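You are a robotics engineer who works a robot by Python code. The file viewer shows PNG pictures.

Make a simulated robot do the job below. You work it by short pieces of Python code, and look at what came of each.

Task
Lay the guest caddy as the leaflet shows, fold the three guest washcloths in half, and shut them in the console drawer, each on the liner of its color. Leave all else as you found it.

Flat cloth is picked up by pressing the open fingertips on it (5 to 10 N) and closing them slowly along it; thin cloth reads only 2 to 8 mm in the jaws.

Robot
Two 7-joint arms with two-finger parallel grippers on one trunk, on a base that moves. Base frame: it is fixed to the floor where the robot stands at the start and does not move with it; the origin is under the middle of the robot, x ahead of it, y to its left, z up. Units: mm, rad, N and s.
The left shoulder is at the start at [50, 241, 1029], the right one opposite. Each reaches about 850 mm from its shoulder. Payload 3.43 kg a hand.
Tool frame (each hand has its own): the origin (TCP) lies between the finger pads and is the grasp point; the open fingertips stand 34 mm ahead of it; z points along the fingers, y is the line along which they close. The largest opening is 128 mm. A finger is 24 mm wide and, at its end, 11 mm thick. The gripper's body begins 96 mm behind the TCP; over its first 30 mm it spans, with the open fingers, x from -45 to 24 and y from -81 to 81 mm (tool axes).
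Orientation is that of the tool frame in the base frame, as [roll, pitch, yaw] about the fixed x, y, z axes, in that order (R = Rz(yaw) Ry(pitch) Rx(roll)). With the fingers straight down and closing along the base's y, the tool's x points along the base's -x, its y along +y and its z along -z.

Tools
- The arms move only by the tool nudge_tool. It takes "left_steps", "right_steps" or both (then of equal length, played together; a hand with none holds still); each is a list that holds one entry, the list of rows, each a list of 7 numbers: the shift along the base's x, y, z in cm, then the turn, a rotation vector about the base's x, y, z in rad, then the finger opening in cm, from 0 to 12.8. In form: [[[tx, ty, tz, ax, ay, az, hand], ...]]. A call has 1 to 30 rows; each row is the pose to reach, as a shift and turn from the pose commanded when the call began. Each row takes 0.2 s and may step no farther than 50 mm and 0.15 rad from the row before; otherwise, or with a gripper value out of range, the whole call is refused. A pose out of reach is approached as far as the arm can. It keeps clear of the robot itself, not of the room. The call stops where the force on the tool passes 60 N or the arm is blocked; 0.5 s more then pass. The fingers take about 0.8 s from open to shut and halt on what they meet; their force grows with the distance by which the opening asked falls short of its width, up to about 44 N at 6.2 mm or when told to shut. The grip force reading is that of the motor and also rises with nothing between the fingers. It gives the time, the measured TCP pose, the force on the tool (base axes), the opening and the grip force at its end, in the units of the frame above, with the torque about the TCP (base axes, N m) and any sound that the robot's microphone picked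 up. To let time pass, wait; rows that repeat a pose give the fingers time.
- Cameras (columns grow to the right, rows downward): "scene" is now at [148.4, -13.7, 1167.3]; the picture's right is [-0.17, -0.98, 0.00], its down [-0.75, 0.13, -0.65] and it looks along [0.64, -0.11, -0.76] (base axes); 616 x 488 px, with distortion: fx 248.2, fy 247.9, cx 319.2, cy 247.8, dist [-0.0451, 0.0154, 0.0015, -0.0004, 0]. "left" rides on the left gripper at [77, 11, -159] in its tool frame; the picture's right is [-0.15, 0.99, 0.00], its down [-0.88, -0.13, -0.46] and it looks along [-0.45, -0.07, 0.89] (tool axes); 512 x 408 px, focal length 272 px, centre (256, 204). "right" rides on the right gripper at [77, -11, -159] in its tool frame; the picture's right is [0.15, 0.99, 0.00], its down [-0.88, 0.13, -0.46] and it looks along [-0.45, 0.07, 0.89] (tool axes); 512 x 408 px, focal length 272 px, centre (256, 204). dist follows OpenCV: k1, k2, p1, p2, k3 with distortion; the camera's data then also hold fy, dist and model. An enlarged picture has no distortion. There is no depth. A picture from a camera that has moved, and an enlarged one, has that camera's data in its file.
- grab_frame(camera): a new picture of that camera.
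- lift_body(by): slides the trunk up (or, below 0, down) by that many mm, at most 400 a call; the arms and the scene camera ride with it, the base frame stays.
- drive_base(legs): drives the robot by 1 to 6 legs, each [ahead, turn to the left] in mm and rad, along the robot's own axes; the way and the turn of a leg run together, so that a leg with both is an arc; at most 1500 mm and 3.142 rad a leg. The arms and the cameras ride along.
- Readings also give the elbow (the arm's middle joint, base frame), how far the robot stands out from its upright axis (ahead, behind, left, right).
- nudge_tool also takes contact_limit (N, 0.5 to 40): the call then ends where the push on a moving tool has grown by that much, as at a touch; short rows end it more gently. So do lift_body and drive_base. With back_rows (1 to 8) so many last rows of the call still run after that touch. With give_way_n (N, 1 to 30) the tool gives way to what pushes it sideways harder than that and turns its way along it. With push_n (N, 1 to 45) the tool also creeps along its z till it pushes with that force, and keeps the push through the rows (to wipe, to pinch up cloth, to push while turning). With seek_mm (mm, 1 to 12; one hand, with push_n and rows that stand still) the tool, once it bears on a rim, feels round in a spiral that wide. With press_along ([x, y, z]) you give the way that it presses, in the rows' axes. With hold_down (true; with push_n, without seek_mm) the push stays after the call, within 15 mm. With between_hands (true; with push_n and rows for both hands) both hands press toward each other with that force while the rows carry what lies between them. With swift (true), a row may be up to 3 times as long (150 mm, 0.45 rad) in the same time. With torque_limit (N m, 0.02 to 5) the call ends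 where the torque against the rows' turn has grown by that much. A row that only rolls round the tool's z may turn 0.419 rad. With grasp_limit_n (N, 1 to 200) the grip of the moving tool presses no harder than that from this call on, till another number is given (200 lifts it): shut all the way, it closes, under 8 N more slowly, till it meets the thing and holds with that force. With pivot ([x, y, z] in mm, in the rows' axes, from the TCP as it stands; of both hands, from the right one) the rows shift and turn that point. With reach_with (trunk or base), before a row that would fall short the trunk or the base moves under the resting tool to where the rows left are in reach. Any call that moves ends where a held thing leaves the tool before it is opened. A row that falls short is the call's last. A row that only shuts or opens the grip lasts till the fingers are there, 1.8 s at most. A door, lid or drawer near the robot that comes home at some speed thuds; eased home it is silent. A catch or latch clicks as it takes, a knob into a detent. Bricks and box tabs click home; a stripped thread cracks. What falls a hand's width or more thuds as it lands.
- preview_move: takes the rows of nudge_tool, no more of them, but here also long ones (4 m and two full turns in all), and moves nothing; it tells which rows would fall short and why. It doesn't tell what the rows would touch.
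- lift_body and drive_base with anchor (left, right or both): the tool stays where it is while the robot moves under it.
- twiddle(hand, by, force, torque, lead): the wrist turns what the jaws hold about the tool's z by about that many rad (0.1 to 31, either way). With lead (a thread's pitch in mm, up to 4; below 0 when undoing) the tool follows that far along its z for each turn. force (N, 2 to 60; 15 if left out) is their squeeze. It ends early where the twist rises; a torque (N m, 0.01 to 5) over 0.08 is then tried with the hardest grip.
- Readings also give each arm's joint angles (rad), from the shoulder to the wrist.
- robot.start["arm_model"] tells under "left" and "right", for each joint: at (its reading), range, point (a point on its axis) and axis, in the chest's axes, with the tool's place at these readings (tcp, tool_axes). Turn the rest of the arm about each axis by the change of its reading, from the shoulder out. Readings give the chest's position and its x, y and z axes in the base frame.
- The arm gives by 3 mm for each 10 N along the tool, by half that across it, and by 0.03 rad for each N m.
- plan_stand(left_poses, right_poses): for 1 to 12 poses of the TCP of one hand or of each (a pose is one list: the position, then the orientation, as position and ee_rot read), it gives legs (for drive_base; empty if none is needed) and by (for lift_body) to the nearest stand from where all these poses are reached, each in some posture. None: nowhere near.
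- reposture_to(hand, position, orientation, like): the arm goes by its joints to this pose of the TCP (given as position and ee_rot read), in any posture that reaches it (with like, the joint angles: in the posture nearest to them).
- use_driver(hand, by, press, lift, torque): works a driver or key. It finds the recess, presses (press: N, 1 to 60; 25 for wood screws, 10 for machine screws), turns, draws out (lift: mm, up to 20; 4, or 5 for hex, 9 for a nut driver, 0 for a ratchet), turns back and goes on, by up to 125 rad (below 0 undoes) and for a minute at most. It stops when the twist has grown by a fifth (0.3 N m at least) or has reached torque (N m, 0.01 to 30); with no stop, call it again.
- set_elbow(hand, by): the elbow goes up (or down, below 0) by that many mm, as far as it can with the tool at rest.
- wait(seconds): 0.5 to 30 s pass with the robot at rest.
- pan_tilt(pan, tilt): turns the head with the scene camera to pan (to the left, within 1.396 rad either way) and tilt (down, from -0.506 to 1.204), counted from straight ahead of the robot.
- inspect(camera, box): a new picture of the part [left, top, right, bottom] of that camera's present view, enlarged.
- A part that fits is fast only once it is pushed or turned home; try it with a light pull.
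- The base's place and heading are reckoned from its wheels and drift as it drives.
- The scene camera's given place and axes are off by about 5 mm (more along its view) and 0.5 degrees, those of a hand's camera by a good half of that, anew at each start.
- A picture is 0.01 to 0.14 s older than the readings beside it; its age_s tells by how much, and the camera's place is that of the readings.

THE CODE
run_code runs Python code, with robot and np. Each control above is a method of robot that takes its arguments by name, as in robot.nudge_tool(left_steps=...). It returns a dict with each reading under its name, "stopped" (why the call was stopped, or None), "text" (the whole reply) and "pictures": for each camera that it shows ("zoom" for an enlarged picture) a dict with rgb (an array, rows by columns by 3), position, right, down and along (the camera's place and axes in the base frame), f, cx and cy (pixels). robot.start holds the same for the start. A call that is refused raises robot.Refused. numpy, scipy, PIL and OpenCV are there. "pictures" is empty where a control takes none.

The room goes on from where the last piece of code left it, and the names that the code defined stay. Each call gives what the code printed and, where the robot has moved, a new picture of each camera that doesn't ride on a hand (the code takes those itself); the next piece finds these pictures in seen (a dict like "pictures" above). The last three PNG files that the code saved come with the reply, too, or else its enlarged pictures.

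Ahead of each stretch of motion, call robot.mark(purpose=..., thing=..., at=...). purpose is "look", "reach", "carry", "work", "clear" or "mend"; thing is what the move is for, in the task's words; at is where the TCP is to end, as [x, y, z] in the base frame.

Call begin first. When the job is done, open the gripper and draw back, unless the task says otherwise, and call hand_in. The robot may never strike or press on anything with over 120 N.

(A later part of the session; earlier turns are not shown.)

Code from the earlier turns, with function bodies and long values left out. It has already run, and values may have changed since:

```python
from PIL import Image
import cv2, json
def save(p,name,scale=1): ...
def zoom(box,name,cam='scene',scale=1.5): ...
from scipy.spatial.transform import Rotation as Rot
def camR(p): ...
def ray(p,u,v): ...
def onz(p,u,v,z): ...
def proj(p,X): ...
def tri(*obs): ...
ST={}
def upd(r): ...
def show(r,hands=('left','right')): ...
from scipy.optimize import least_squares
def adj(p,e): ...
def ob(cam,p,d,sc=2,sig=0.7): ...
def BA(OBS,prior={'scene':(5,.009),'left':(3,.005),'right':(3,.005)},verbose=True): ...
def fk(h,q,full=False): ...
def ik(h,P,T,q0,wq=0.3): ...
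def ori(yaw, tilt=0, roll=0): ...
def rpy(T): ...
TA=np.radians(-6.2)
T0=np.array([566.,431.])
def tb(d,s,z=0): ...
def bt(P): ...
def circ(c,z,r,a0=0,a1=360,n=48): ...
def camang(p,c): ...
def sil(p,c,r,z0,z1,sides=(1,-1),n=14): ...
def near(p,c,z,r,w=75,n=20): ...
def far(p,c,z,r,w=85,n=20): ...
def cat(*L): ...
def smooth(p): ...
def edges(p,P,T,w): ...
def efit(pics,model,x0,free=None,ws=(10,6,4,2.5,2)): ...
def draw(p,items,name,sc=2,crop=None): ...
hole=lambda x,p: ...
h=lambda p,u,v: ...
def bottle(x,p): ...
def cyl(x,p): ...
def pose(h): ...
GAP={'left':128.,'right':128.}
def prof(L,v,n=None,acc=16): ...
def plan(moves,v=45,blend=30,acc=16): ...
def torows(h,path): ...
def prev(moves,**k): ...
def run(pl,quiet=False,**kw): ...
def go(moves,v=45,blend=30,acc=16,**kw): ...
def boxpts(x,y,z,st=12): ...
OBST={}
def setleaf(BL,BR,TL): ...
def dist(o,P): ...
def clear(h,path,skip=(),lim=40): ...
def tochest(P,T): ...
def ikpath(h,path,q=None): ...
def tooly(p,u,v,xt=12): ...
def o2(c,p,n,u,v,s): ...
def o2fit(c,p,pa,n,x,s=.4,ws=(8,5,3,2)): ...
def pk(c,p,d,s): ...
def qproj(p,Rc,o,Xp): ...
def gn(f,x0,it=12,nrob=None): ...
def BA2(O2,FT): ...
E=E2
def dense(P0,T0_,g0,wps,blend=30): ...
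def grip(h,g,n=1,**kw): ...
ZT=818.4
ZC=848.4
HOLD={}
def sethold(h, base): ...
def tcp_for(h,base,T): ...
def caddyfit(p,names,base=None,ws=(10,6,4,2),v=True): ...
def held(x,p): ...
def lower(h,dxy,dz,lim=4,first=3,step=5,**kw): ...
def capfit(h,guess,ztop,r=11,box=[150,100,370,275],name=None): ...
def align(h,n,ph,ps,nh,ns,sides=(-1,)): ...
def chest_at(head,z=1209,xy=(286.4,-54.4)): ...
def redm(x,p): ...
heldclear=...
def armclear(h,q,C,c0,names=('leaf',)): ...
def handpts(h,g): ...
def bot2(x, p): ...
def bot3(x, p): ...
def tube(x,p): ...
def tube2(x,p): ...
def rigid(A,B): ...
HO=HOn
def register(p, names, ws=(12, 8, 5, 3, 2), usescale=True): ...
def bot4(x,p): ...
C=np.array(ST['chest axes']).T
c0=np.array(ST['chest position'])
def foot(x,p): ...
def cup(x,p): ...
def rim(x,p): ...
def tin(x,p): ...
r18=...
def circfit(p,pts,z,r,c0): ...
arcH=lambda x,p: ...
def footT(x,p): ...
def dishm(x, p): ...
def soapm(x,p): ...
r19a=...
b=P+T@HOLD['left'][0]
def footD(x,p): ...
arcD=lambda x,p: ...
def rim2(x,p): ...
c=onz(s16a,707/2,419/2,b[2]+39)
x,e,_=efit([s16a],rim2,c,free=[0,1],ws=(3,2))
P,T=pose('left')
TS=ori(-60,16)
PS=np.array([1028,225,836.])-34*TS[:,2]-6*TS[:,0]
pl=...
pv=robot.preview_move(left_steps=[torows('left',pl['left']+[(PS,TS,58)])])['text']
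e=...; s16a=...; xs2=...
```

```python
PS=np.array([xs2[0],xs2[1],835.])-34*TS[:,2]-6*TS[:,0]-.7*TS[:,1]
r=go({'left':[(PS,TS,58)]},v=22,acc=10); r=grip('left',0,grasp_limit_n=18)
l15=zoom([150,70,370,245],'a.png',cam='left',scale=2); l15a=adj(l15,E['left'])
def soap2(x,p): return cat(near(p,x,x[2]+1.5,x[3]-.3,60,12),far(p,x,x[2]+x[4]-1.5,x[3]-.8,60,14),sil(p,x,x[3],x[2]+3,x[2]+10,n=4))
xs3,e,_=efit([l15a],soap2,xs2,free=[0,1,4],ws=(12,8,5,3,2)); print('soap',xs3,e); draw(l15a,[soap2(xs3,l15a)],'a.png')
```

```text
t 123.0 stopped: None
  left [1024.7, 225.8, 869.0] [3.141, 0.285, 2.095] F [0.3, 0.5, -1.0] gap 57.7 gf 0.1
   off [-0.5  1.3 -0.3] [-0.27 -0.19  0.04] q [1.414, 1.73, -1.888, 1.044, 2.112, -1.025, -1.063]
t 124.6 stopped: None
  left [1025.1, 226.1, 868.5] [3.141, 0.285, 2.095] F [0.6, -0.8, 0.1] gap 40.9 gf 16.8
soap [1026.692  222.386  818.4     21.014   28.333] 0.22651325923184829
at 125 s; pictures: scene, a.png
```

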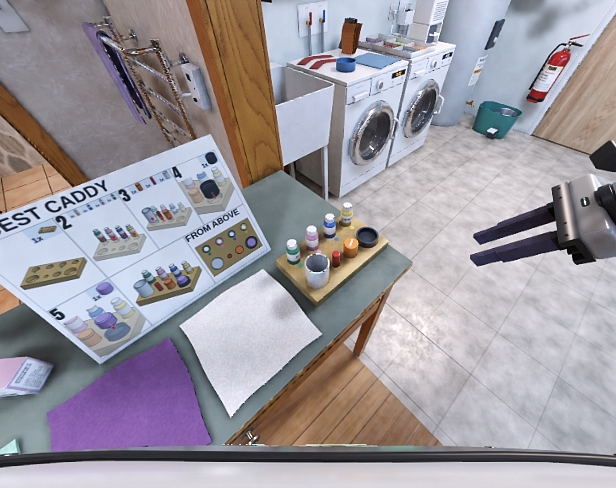

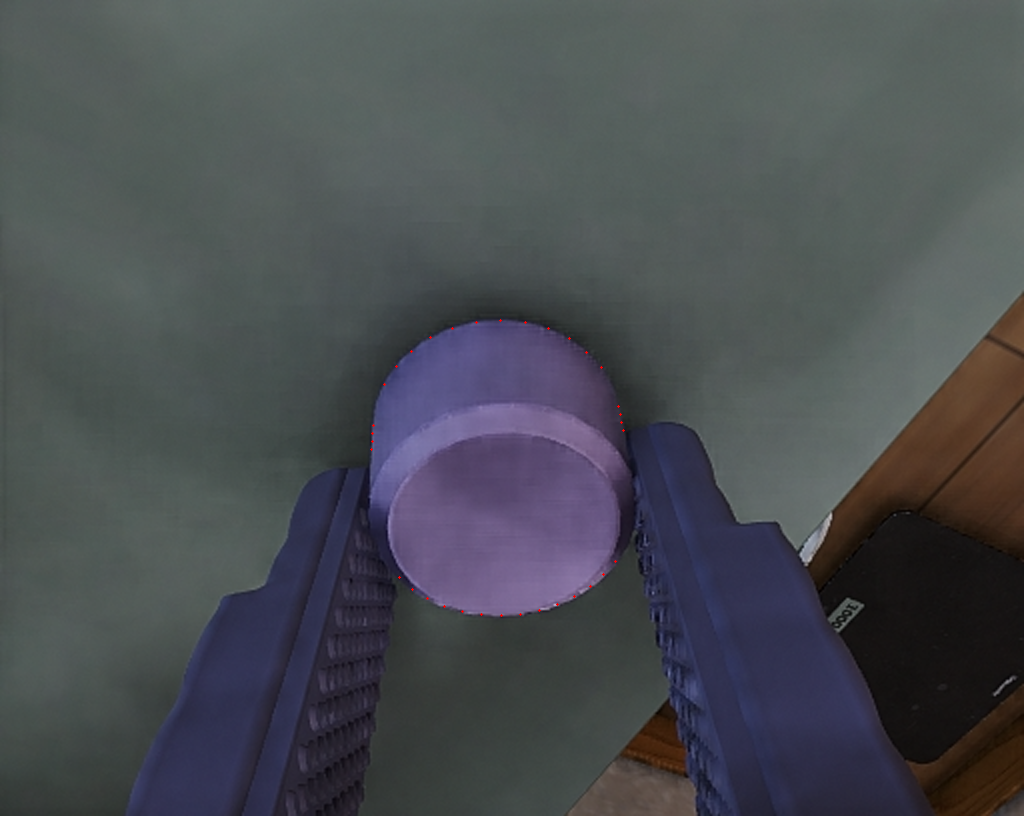

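```python
sethold('left',[xs3[0],xs3[1],ZT]); print(HOLD['left']); del OBST['soap']
P,T=pose('left'); Tn=Rot.from_euler('z',-14,degrees=True).as_matrix()@T
PSh=tcp_for('left',[HO['D'][0]+.8,HO['D'][1]-3,865+7],Tn)
pl=plan({'left':[(P+[-30,15,115],T,0),(tb(262,250,1005),T,0),(tb(235,540,1005),Tn,0),(PSh+[0,0,68],Tn,0),(PSh,Tn,0)]},v=48,blend=40)
print(len(pl['left']),clear('left',[(a,b,42) for a,b,c in pl['left']]),heldclear('left',pl['left'],21,28),min(armclear('left',q,C,c0)[0] for q,e in ikpath('left',pl['left'])))
pv=robot.preview_move(left_steps=[torows('left',pl['left'])])['text']; print(pv)
if 'every row' in pv:
    robot.mark(purpose='carry',thing='purple soap',at=(PSh-[0,0,21]).tolist())
    r=run(pl)
    l16=zoom([150,50,370,245],'a.png',cam='left',scale=2); l16a=adj(l16,E['left'])
    s17=zoom([330,195,400,260],'b.png',scale=2); s17a=adj(s17,E['scene'])
    r20=zoom([240,0,350,90],'c.png',cam='right',scale=2); r20a=adj(r20,E['right'])
```

```text
(array([10.236, -0.51 , 49.207]), array([-0.281,  0.001, -0.96 ]))
27 {'yellow': (25.7, 'fing', 25), 'dish': (21.1, 'fing', 26), 'orange': (36.8, 'fing', 26)} {'yellow': 42.0, 'green': 33.6, 'pink': 33.5, 'blue': 38.1, 'orange': 27.9, 'tumbler': 32.4, 'dish': 7.0} 99.1
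every row is in reach
t 130.4 stopped: None
  left [570.4, -558.0, 921.8] [3.138, 0.285, 1.854] F [-0.1, -0.4, 0.1] gap 40.9 gf 16.6
   off [-0.1 -0.9 -0.3] [ 0.05 -0.16  0.24] q [1.388, -0.183, -1.466, 0.909, 1.168, -1.342, 0.667]
at 130 s; pictures: scene, a.png, b.png, c.png
```

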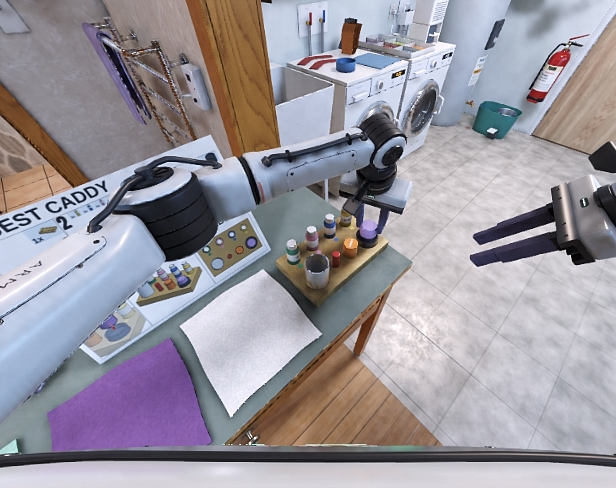

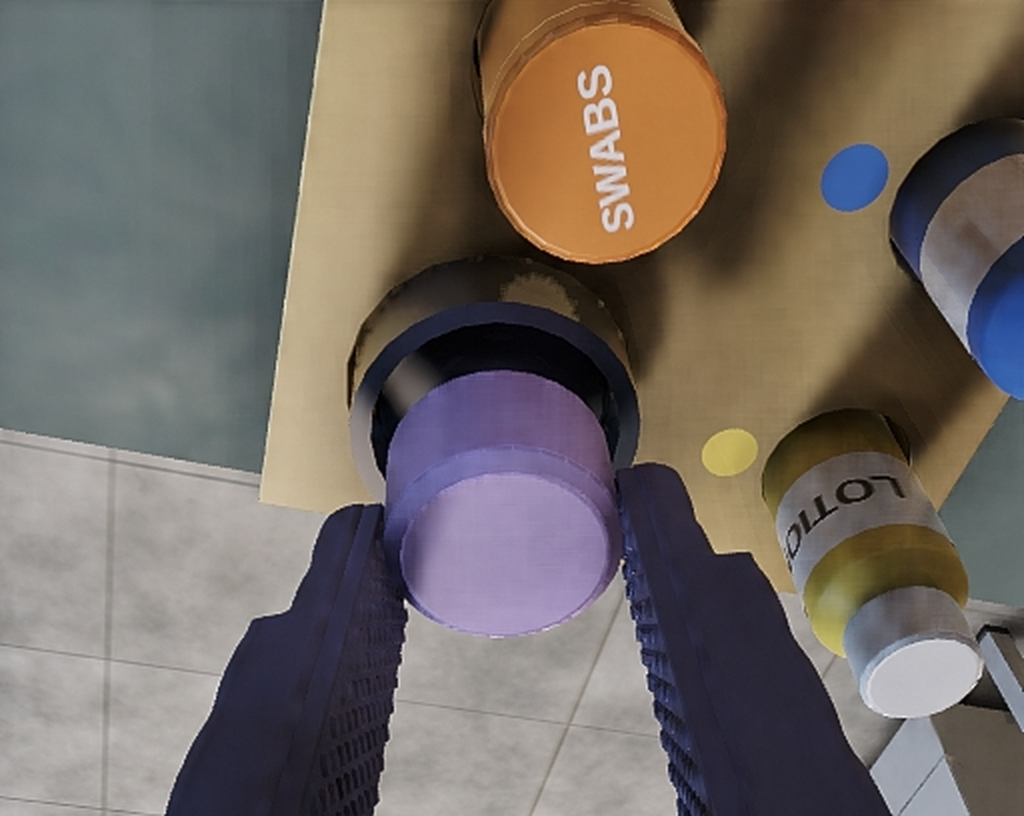

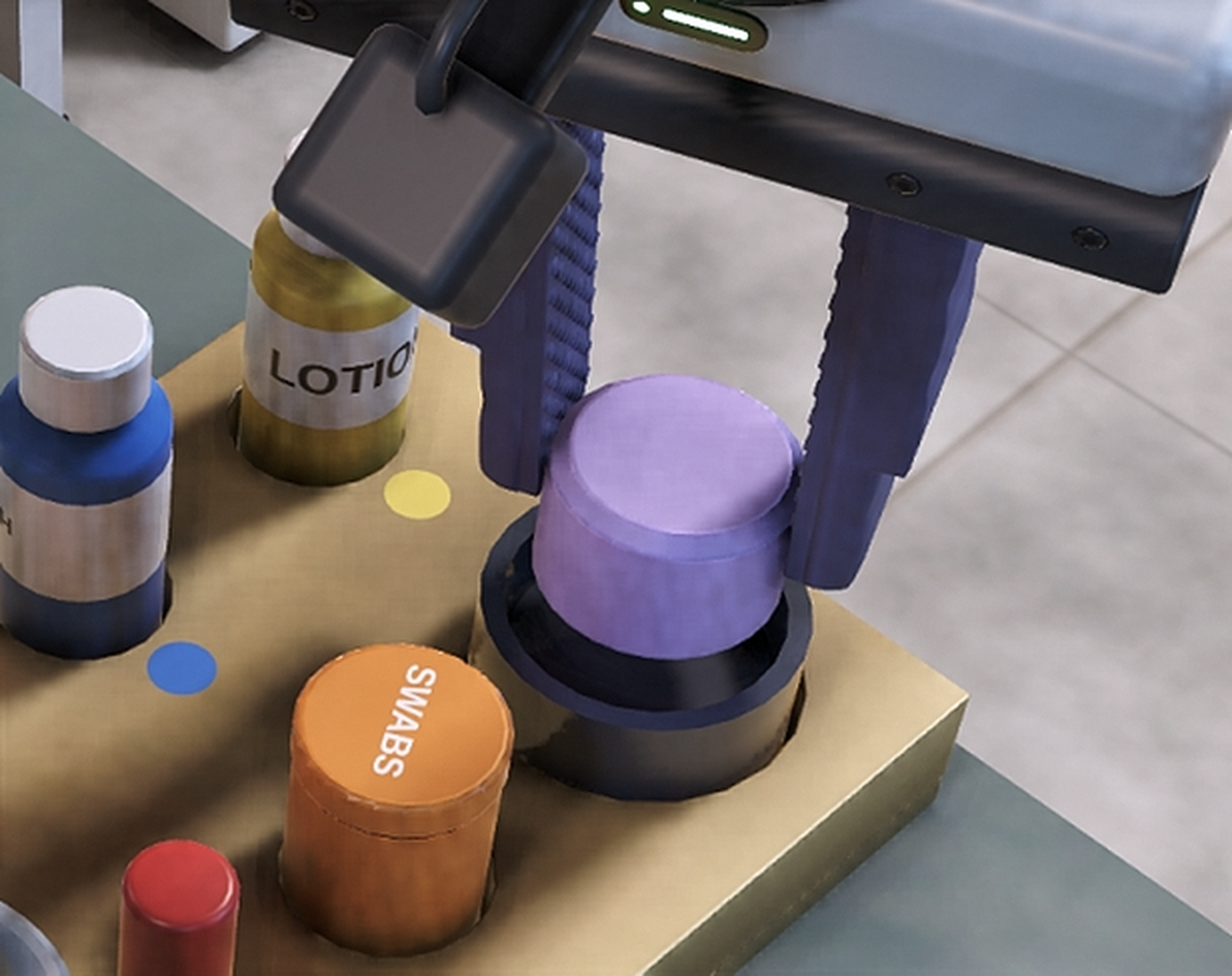

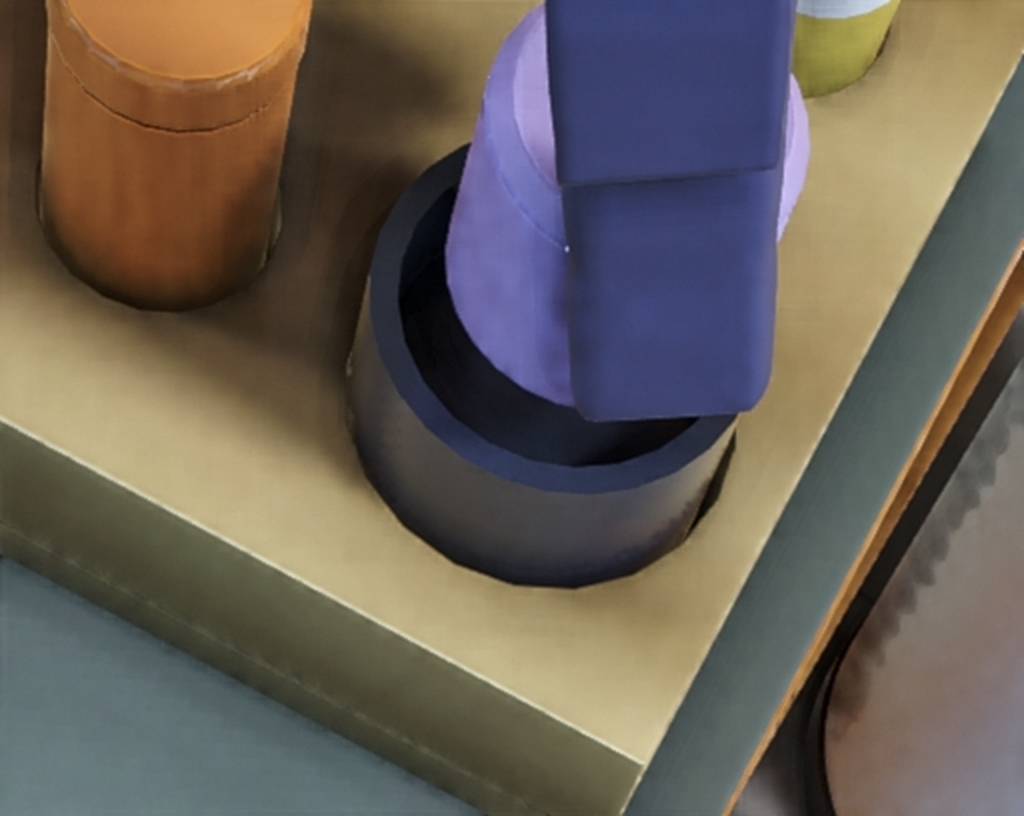

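```python
P,T=pose('left'); b=P+T@HOLD['left'][0]; print('kin',b)
D_=[]
for p,hp,fp in((s17a,((507,605),(540,670),(610,708),(690,710),(755,682),(787,625)),((535,570),(570,627),(630,655),(690,659),(750,636),(783,590))),(r20a,((400,290),(430,385),(500,448),(575,466),(650,452),(430,210)),((447,260),(465,330),(510,378),(570,406))),(l16a,((372,430),(400,365),(460,328),(520,324),(580,353),(617,415)),((392,450),(420,402),(470,374),(520,372),(570,392),(606,435)))):
    hc=circfit(p,hp,865,24,HO['D']); fc=circfit(p,fp,b[2]+1,20.8,b); D_.append(hc-fc); print(hc,hc-fc)
d=np.mean(D_,0)
if np.abs(np.array(D_)-d).max()<2.5:
    r=lower('left',d,25,first=2); P,T=pose('left'); print('bottom',P+T@HOLD['left'][0])
    s17=zoom([330,195,400,260],'b.png',scale=1.3); r20=zoom([240,0,350,90],'c.png',cam='right',scale=1.3)
```

```text
kin [ 571.201 -561.945  871.699]
[ 571.157 -558.376] [-0.269  2.136]
[ 574.404 -558.99 ] [0.006 1.822]
[ 570.794 -560.894] [-0.858  1.807]
t 132.1 stopped: stopped in row 6 (left hand): the force on the tool changed by as much as was asked; the commanded pose now lies on the row's line, as far along as the tool got
  left [570.5, -555.6, 905.4] [3.139, 0.285, 1.854] F [0.6, 1.2, 0.3] gap 40.9 gf 17.1
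  moved [  0.1   2.4 -16.4]
bottom [ 571.254 -559.559  855.299]
at 132 s; pictures: scene, b.png, c.png
```

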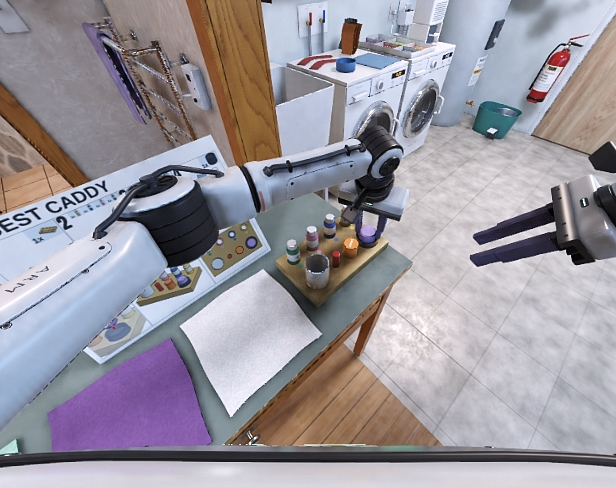

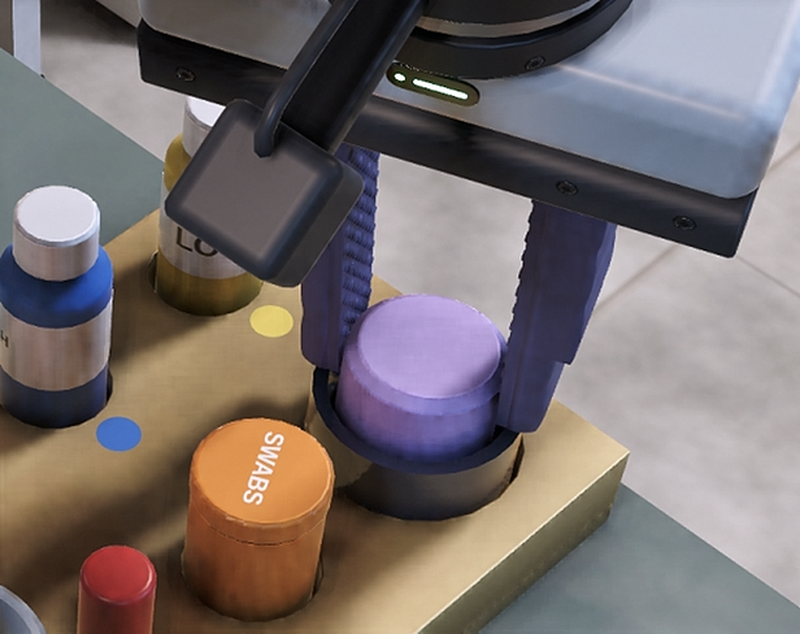

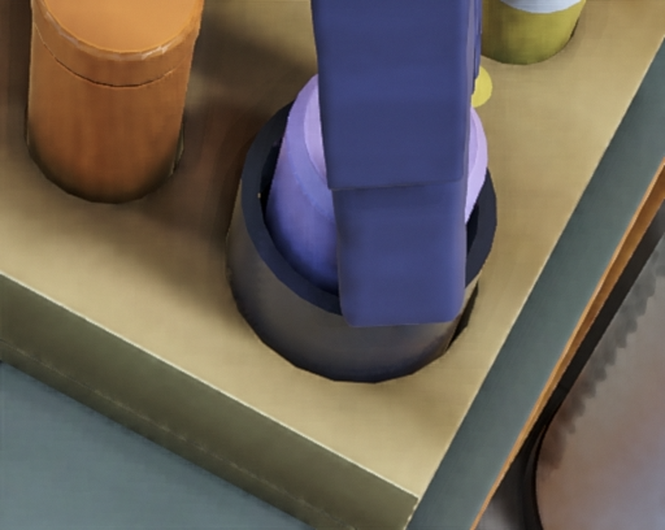

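```python
r18a=adj(r18,E['right']); Cb=Rot.from_euler('z',ST['robot x, y, heading'][2]).as_matrix(); b0=np.r_[ST['robot x, y, heading'][:2],0]
def sym(pl_,pr_):
    f=lambda x:np.r_[proj(r18a,Cb@np.array([x[0],x[1],x[2]])+b0)[0]-np.array(pl_)/2,proj(r18a,Cb@np.array([x[0],-x[1],x[2]])+b0)[0]-np.array(pr_)/2]
    s=least_squares(f,[250,100,450]); return s.x.round(0),s.fun.round(1)
print('knee front',sym((171,225),(226,402))); print('thigh shell end',sym((88,208),(150,410)))
for z in(600,680,730,790):
    print(z,[(Cb.T@(onz(r18a,u/2,v/2,z)-b0)).round(0) for u,v in((0,115),(45,150),(0,345),(0,410))])
P,T=pose('left')
robot.mark(purpose='clear',thing='purple soap',at=[600,-300,1030])
grip('left',58); P,T=pose('left')
pl=plan({'left':[(P+[0,5,90],T,58),([640,-300,1030],ori(-110,5),58)]},v=45,blend=40)
print(len(pl['left']),clear('left',pl['left']))
pv=robot.preview_move(left_steps=[torows('left',pl['left'])])['text']; print(pv)
for yaw in (-96,):
  for nm,f in (('A',chest_at(-6.2,1209,tb(-460,386)[:2])),):
    for d,z in((132,856),(-20,950),(-170,730)):
        for h_,s,T_,q0 in(('left',291,ori(-96.2),[1.4,.5,-1.5,1.2,1.5,-1.4,-.5]),('right',481,ori(-96.2),[1.4,.5,-1.5,1.2,-1.5,1.4,-.8]),('right',481,ori(83.8),[1.4,.5,-1.5,1.2,-1.5,1.4,2.3])):
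            q,e=ik(h_,*f(tb(d,s,z),T_),np.array(q0),1.); print(d,h_,q.round(2),round(e,1))
```

```text
knee front (array([136., 130., 427.]), array([ 0.1, -0. , -0.1,  0. ]))
thigh shell end (array([ 79., 132., 504.]), array([ 0.6, -0.2, -0.5,  0.2]))
600 [array([ 67., 191., 600.]), array([100., 141., 600.]), array([  9., -50., 600.]), array([  -6., -114.,  600.])]
680 [array([114., 119., 680.]), array([142.,  75., 680.]), array([ 64., -89., 680.]), array([  51., -144.,  680.])]
730 [array([143.,  73., 730.]), array([168.,  34., 730.]), array([  98., -114.,  730.]), array([  86., -163.,  730.])]
790 [array([178.,  19., 790.]), array([200., -15., 790.]), array([ 139., -143.,  790.]), array([ 129., -186.,  790.])]
t 132.6 stopped: None
  left [570.5, -555.5, 905.4] [3.139, 0.285, 1.854] F [-0.6, -0.4, -0.2] gap 57.6 gf 0.1
10 {'yellow': (18.4, 'fing', 0), 'blue': (34.5, 'fing', 0), 'orange': (34.5, 'fing', 0), 'dish': (19.7, 'fing', 0)}
every row is in reach
132 left [ 1.36  0.16 -1.58  0.84  1.45 -1.4  -0.87] 0.0
132 right [ 1.38  0.15 -1.63  0.84 -1.65  1.38 -0.87] 0.0
132 right [ 1.38  0.15 -1.63  0.84 -1.65  1.38  2.27] 0.0
-20 left [ 1.49  0.51 -1.54  1.77  1.5  -1.57 -0.31] 0.0
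-20 right [ 1.51  0.51 -1.57  1.77 -1.63  1.55 -0.31] 0.0
-20 right [ 1.51  0.51 -1.57  1.77 -1.63  1.55  2.83] 0.0
-170 left [ 0.98  0.54 -1.8   1.97  0.88 -1.32  0.01] 0.0
-170 right [ 0.95  0.54 -1.76  1.97 -2.28  1.35 -0.01] 0.0
-170 right [ 0.72  0.56 -1.51  1.97 -2.38  1.49  2.99] 0.0
at 133 s; pictures: scene
```

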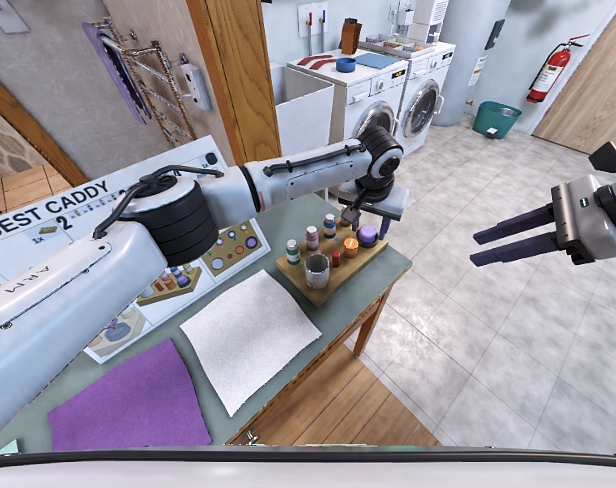

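```python
OBST['soap']=('cyl',*HO['D'],21,880)
def basepose(): 
    x,y,a=ST['robot x, y, heading']; return Rot.from_euler('z',a).as_matrix(),np.array([x,y,0.])
def after(legs):
    x,y,a=ST['robot x, y, heading']
    for s,t in legs:
        for k in range(50): x+=s/50*np.cos(a+t/100); y+=s/50*np.sin(a+t/100); a+=t/50
    return Rot.from_euler('z',a).as_matrix(),np.array([x,y,0.])
legs=[[-105,0.63]]; Ra,ta=after(legs); Rb,tb0=basepose(); print(bt(ta),np.degrees(np.arctan2(Ra[1,0],Ra[0,0])))
TC=ori(-96.2)
def before(P,T): return Rb@Ra.T@(P-ta)+tb0,Rb@Ra.T@T
P,T=pose('left'); Ll=before(tb(132,538,1010),TC); Rr=before(tb(132,734,1010),TC); print(Ll[0],Rr[0])
pl=plan({'left':[(P+[0,3,90],T,58),(Ll[0],Ll[1],48)],'right':[(Rr[0],Rr[1],48)]},v=42,blend=40)
print(len(pl['left']),clear('left',pl['left']),clear('right',pl['right']))
def handgap(a,b):
    from scipy.spatial import cKDTree
    A=np.vstack(list(handpts('left',a[2]).values()))@a[1].T+a[0]; B=np.vstack(list(handpts('right',b[2]).values()))@b[1].T+b[0]; return round(float(cKDTree(A).query(B)[0].min()))
print([handgap(a,b) for a,b in zip(pl['left'],pl['right'])])
pv=robot.preview_move(**{k+'_steps':[torows(k,p)] for k,p in pl.items()})['text']; print(pv)
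```

```text
[-318.2  471.5] -12.547775713365112
[ 575.853 -408.11  1010.   ] [ 443.952 -553.087 1010.   ]
12 {'yellow': (18.4, 'fing', 0), 'blue': (34.8, 'fing', 0), 'orange': (34.9, 'fing', 0), 'dish': (20.2, 'fing', 0), 'soap': (9.0, 'fing', 0)} {}
[138, 143, 123, 100, 81, 66, 55, 47, 42, 41, 42, 41]
every row is in reach
at 133 s; pictures: scene
```

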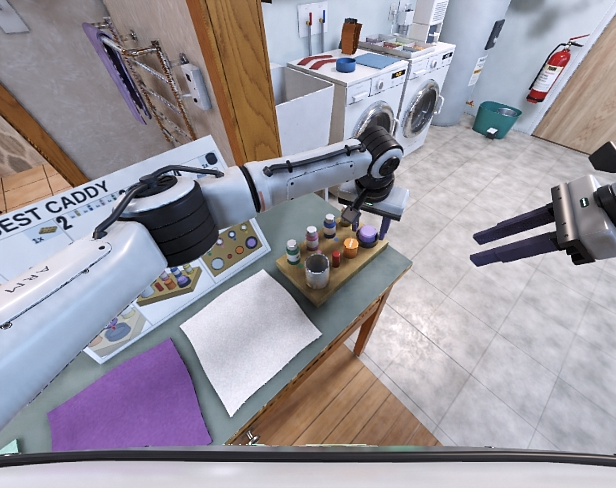

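```python
robot.mark(purpose='reach',thing='white washcloth',at=tb(132,538,856).tolist())
r=run(pl)
if not r['stopped']:
    r=upd(robot.drive_base(legs=legs)); show(r); print(ST['robot x, y, heading'],bt(ST['robot x, y, heading']),ST['left_elbow'],ST['right_elbow'])
    zf4=zoom([0,0,616,488],'a.png',scale=2)
    l17=robot.grab_frame(camera='left')['pictures']['left']; save(l17,'b.png',2)
    r21=robot.grab_frame(camera='right')['pictures']['right']; save(r21,'c.png',2)
```

```text
t 135.6 stopped: None
  left [576.6, -410.1, 1009.3] [-3.141, 0.0, 0.831] F [-0.3, -0.2, 0.5] gap 49.2 gf 0.1
  right [444.6, -552.6, 1009.0] [3.141, -0.002, 0.832] F [-0.2, -0.4, -0.4] gap 47.6 gf 0.1
   off [ 0.7 -2.  -0.7] [ 0.02  0.03 -0.09] q [1.52, 0.138, -1.379, 1.454, 1.501, -1.749, -0.157]
   off [ 0.6  0.5 -1. ] [ 0.06 -0.1  -0.03] q [1.361, 0.721, -1.162, 1.714, -1.693, 1.855, -0.738]
t 138.0 stopped: None
  left [641.5, -117.6, 1009.0] [-3.14, 0.0, 1.46] F [0.4, -0.3, -0.2] gap 48.5 gf 0.0
  right [619.7, -313.6, 1010.4] [-3.139, 0.001, 1.462] F [-0.4, -0.7, 0.7] gap 47.6 gf 0.1
[201.7, -6.6, -0.222] [-314.9  474.4] [606.6, 175.5, 1191.4] [392.6, -491.5, 1164.6]
at 138 s; pictures: scene, a.png, b.png, c.png
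```

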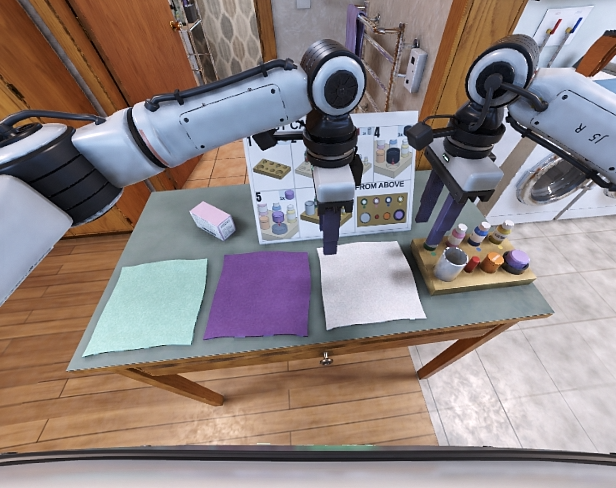

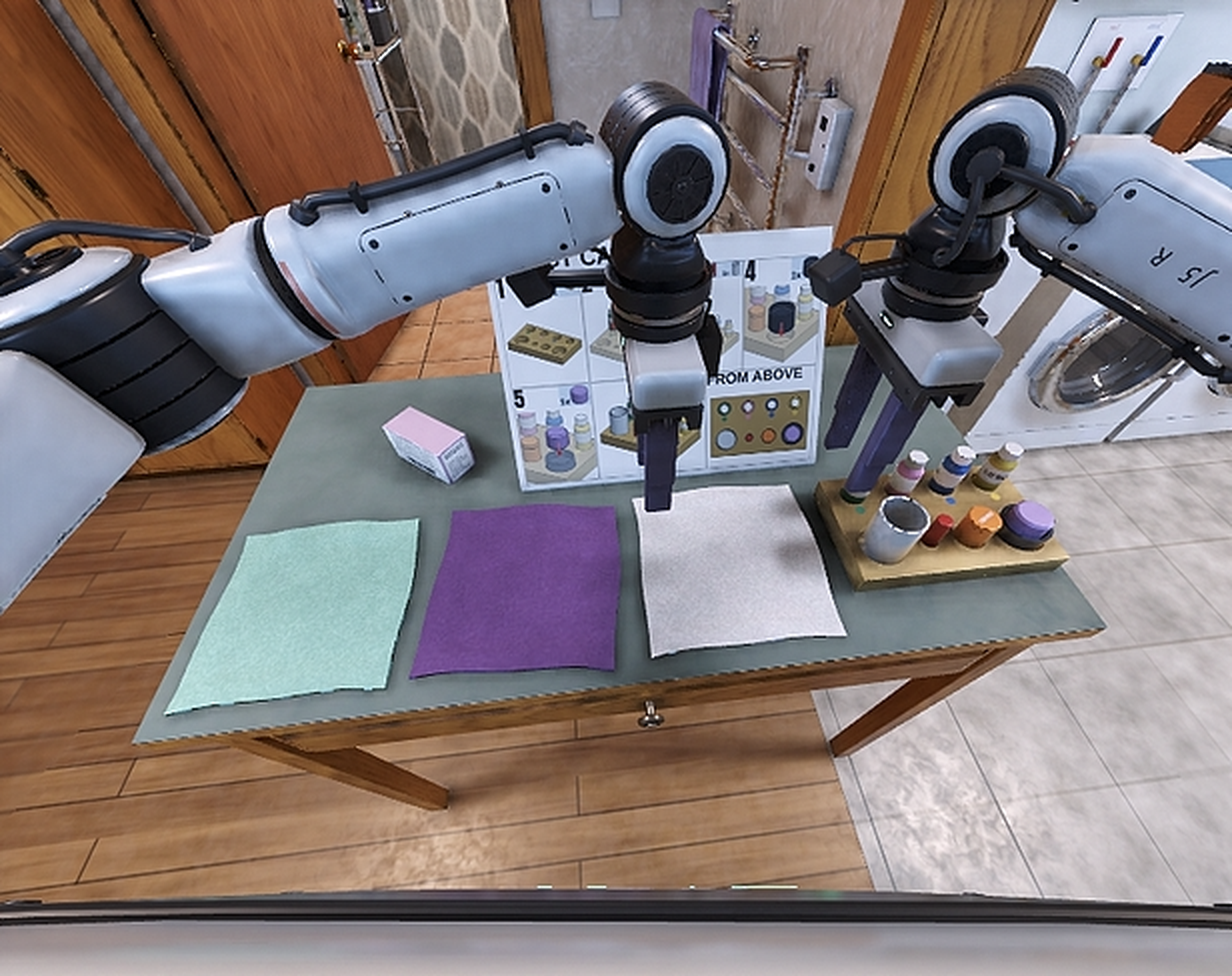

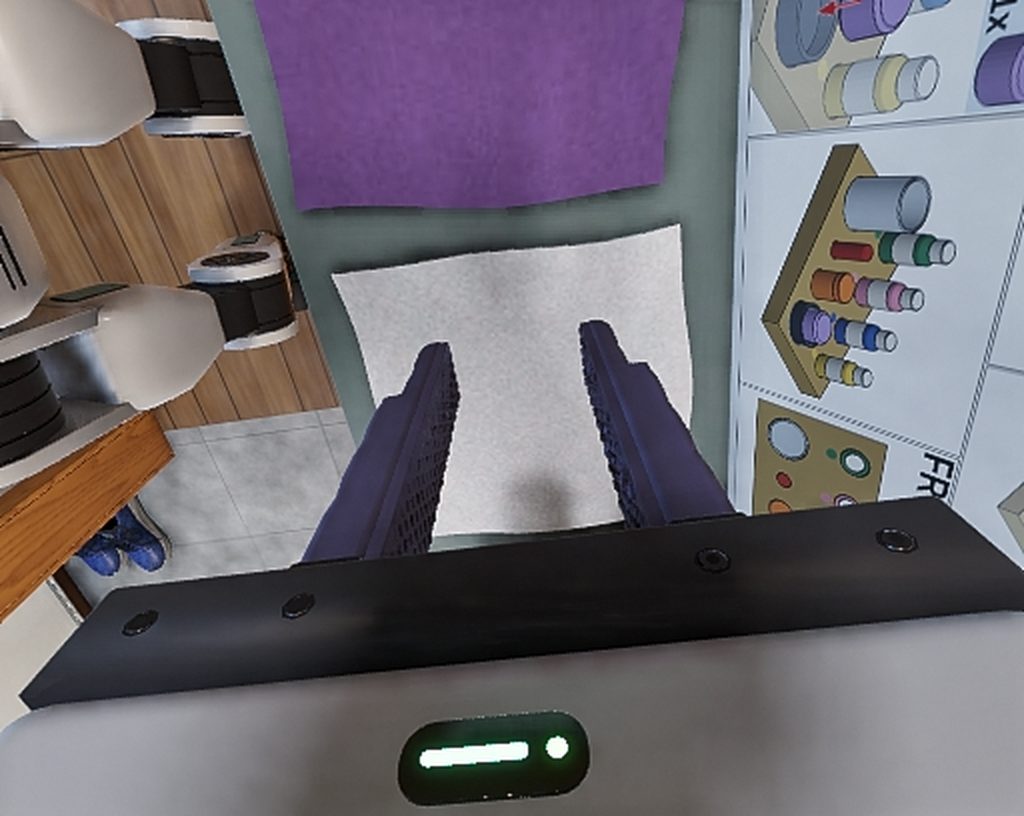

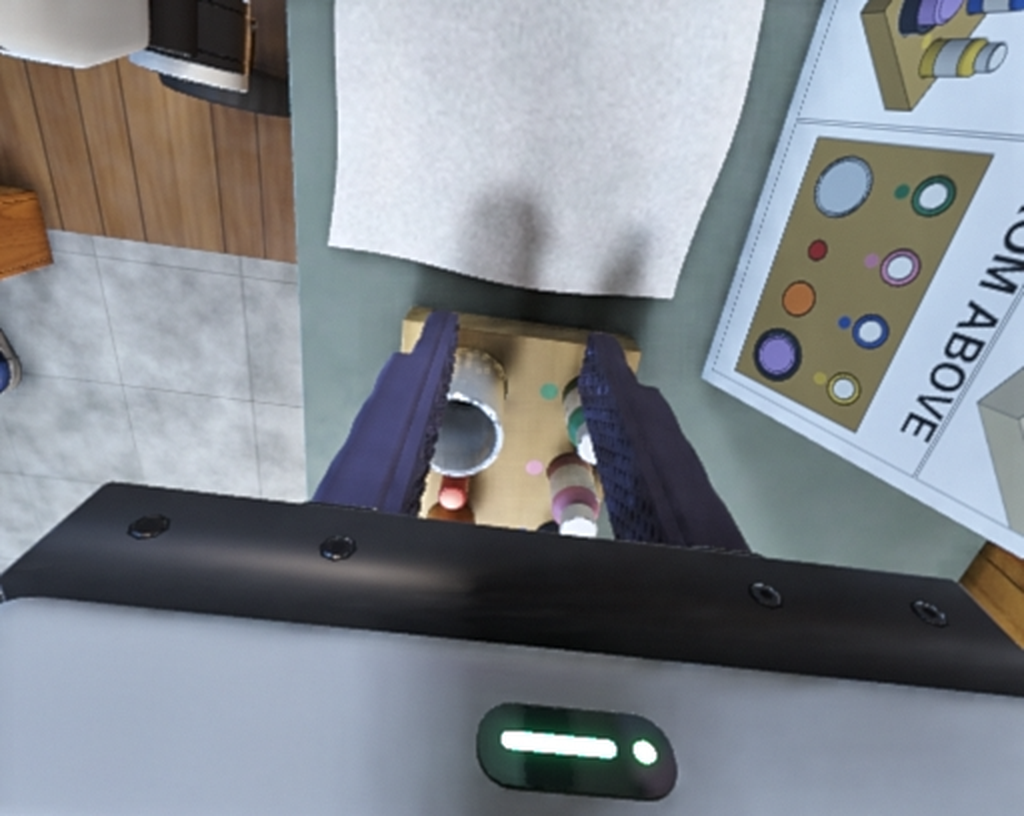

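```python
zf4a=adj(zf4,E['scene']); l17a=adj(l17,E['left']); r21a=adj(r21,E['right'])
for a,b in(((175,455),(52,263)),((157,415),(35,192))):
    t=tri(h(l17a,*a),h(r21a,*b)); print('bench',t,bt(t[0]))
for z in(400,450): print([bt(onz(l17a,u/2,v/2,z)) for u,v in((0,505),(0,615),(157,415),(175,455))])
A=onz(zf4a,134/2,742/2,ZT);B=onz(zf4a,1106/2,627/2,ZT); print(A,B,bt(A),bt(B))
def ortho(p,z,dr,sr,k=2,name=None,grid=50):
    d=np.arange(dr[1],dr[0],-1/k); s=np.arange(sr[0],sr[1],1/k); S,D=np.meshgrid(s,d)
    W=np.stack([T0[0]+D*np.cos(TA)+S*np.sin(TA),T0[1]+D*np.sin(TA)-S*np.cos(TA),np.full_like(D,z)],-1)
    c=(W-np.array(p['position']))@camR(p); u=(c[...,0]/c[...,2]*p['f']+p['cx']).astype(np.float32); v=(c[...,1]/c[...,2]*p['f']+p['cy']).astype(np.float32)
    im=cv2.remap(p['rgb'],u,v,cv2.INTER_CUBIC); out=im.copy()
    if grid:
        for g in range(int(np.ceil(dr[0]/grid))*grid,int(dr[1])+1,grid):
            y=int((dr[1]-g)*k); cv2.line(out,(0,y),(out.shape[1],y),(255,255,0),1); cv2.putText(out,str(g),(2,y-3),0,.5,(255,0,0),1)
        for g in range(int(np.ceil(sr[0]/grid))*grid,int(sr[1])+1,grid):
            x=int((g-sr[0])*k); cv2.line(out,(x,0),(x,out.shape[0]),(255,255,0),1); cv2.putText(out,str(g),(x+2,14),0,.5,(255,0,0),1)
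        out=cv2.addWeighted(out,.55,im,.45,0)
    if name: Image.fromarray(out).save(name)
    return im
sW=zoom([295,220,445,350],'d.png',scale=1); sWa=adj(sW,E['scene'])
ortho(sWa,823,(-20,290),(480,800),3,'a.png')
sC=zoom([405,205,545,305],'b.png',scale=2)
```

```text
bench (array([-386.7, -539.4,  -26.4]), [0.4, 0.4]) [-842.3 1067.6]
bench (array([-235.7, -373.2,  132.2]), [3.1, 3.1]) [-710.2  886.1]
[array([-840.3,  904.8]), array([-995.7, 1154. ]), array([-486.8,  777.2]), array([-490.5,  852.8])]
[array([-776.4,  876. ]), array([-921.7, 1109. ]), array([-445.9,  756.7]), array([-449.4,  827.4])]
[556.106 429.05  818.4  ] [ 448.47  -599.092  818.4  ] [-9.6  3. ] [  -5.6 1036.8]
at 138 s; pictures: d.png, a.png, b.png
```

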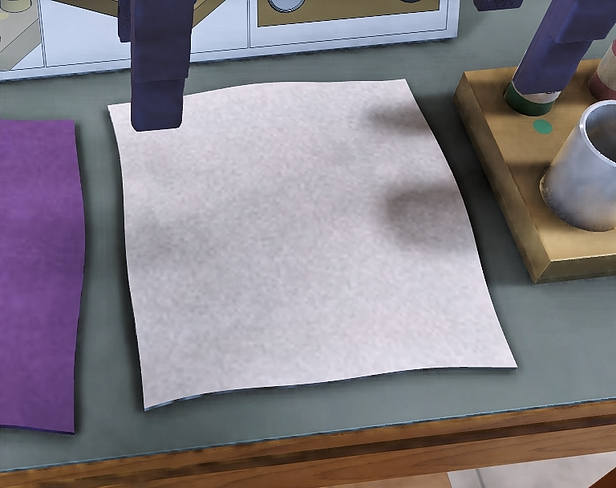

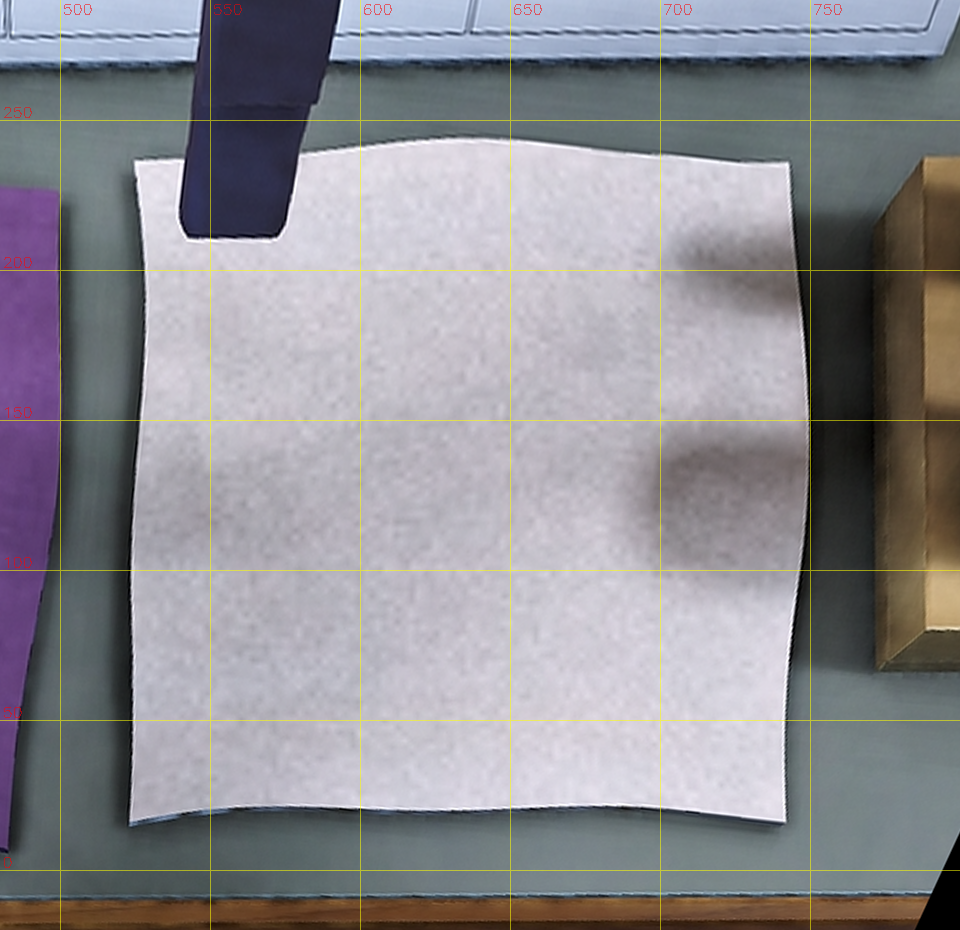

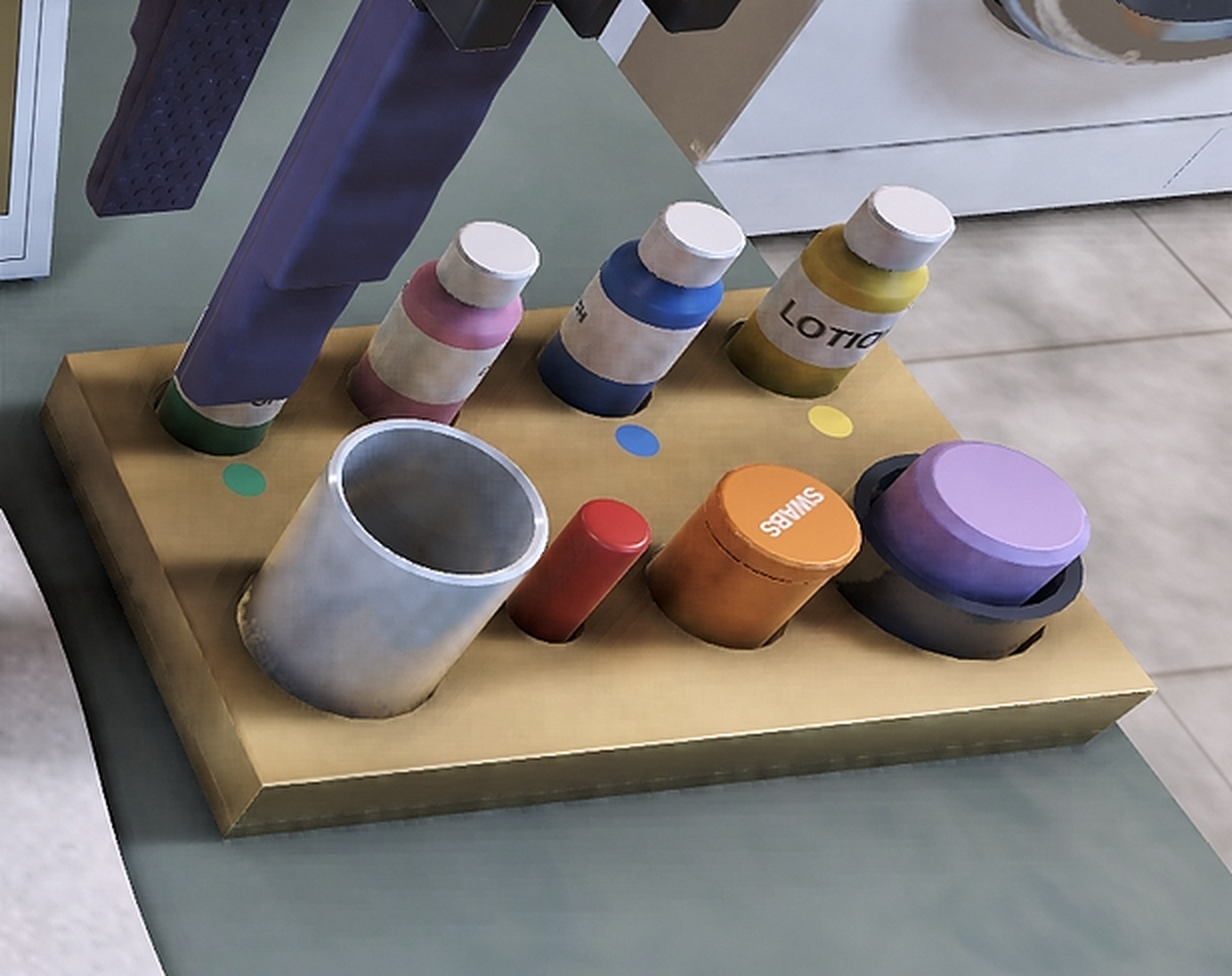

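```python
WL,WR=tb(127.5,541),tb(127.5,732)
T0=A[:2].copy(); TA=np.arctan2(*(B-A)[[1,0]])+np.pi/2; print(np.degrees(TA),bt(WL),bt(WR))
TC=ori(np.degrees(TA)-90)
def pinch(g0,push=7,n0=6,step=6):
    gs=[g0]*n0+list(np.arange(g0-step,0,-step))+[0,0]
    rows=[[[0,0,0,0,0,0,float(g)/10] for g in gs]]
    r=upd(robot.nudge_tool(left_steps=rows,right_steps=rows,push_n=push,grasp_limit_n=200)); GAP['left']=GAP['right']=0; show(r); print([l for l in r['text'].split('\n') if l.split(':')[0] not in r]); return r
pl=plan({'left':[(WL+[0,0,863],TC,48)],'right':[(WR+[0,0,863],TC,48)]},v=36,acc=12)
pv=robot.preview_move(**{k+'_steps':[torows(k,p)] for k,p in pl.items()})['text']; print(pv)
robot.mark(purpose='reach',thing='white washcloth',at=(WL+[0,0,856]).tolist())
r=run(pl)
robot.mark(purpose='work',thing='white washcloth',at=(WL+[0,0,856]).tolist())
r=pinch(48)
sW=zoom([295,210,445,350],'a.png',scale=2)
l18=zoom([90,50,430,320],'b.png',cam='left',scale=2); r22=zoom([90,20,430,290],'c.png',cam='right',scale=2)
```

```text
-5.976535547179521 [135.  538.5] [134.3 729.5]
every row is in reach
t 139.8 stopped: None
  left [633.0, -122.7, 862.7] [-3.137, -0.001, 1.47] F [0.7, 0.0, 0.3] gap 48.5 gf 0.1
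  right [613.9, -311.3, 862.2] [-3.139, 0.001, 1.463] F [0.2, 0.5, 0.5] gap 47.6 gf 0.0
   off [-1.3 -2.1 -0.3] [0.08 0.26 0.2 ] q [1.281, 0.131, -1.531, 1.41, 1.29, -1.529, -0.171]
   off [ 0.2 -0.8 -0.8] [-0.04  0.15 -0.2 ] q [1.166, 0.737, -1.358, 1.681, -1.873, 1.541, -0.763]
t 148.3 stopped: None
  left [633.7, -122.4, 858.1] [3.137, 0.005, 1.467] F [0.0, -0.4, 7.0] gap 6.4 gf 6.9
  right [613.8, -311.1, 857.5] [3.141, -0.005, 1.467] F [-1.0, 0.0, 8.2] gap 4.5 gf 44.1
[]
at 148 s; pictures: scene, a.png, b.png, c.png
```

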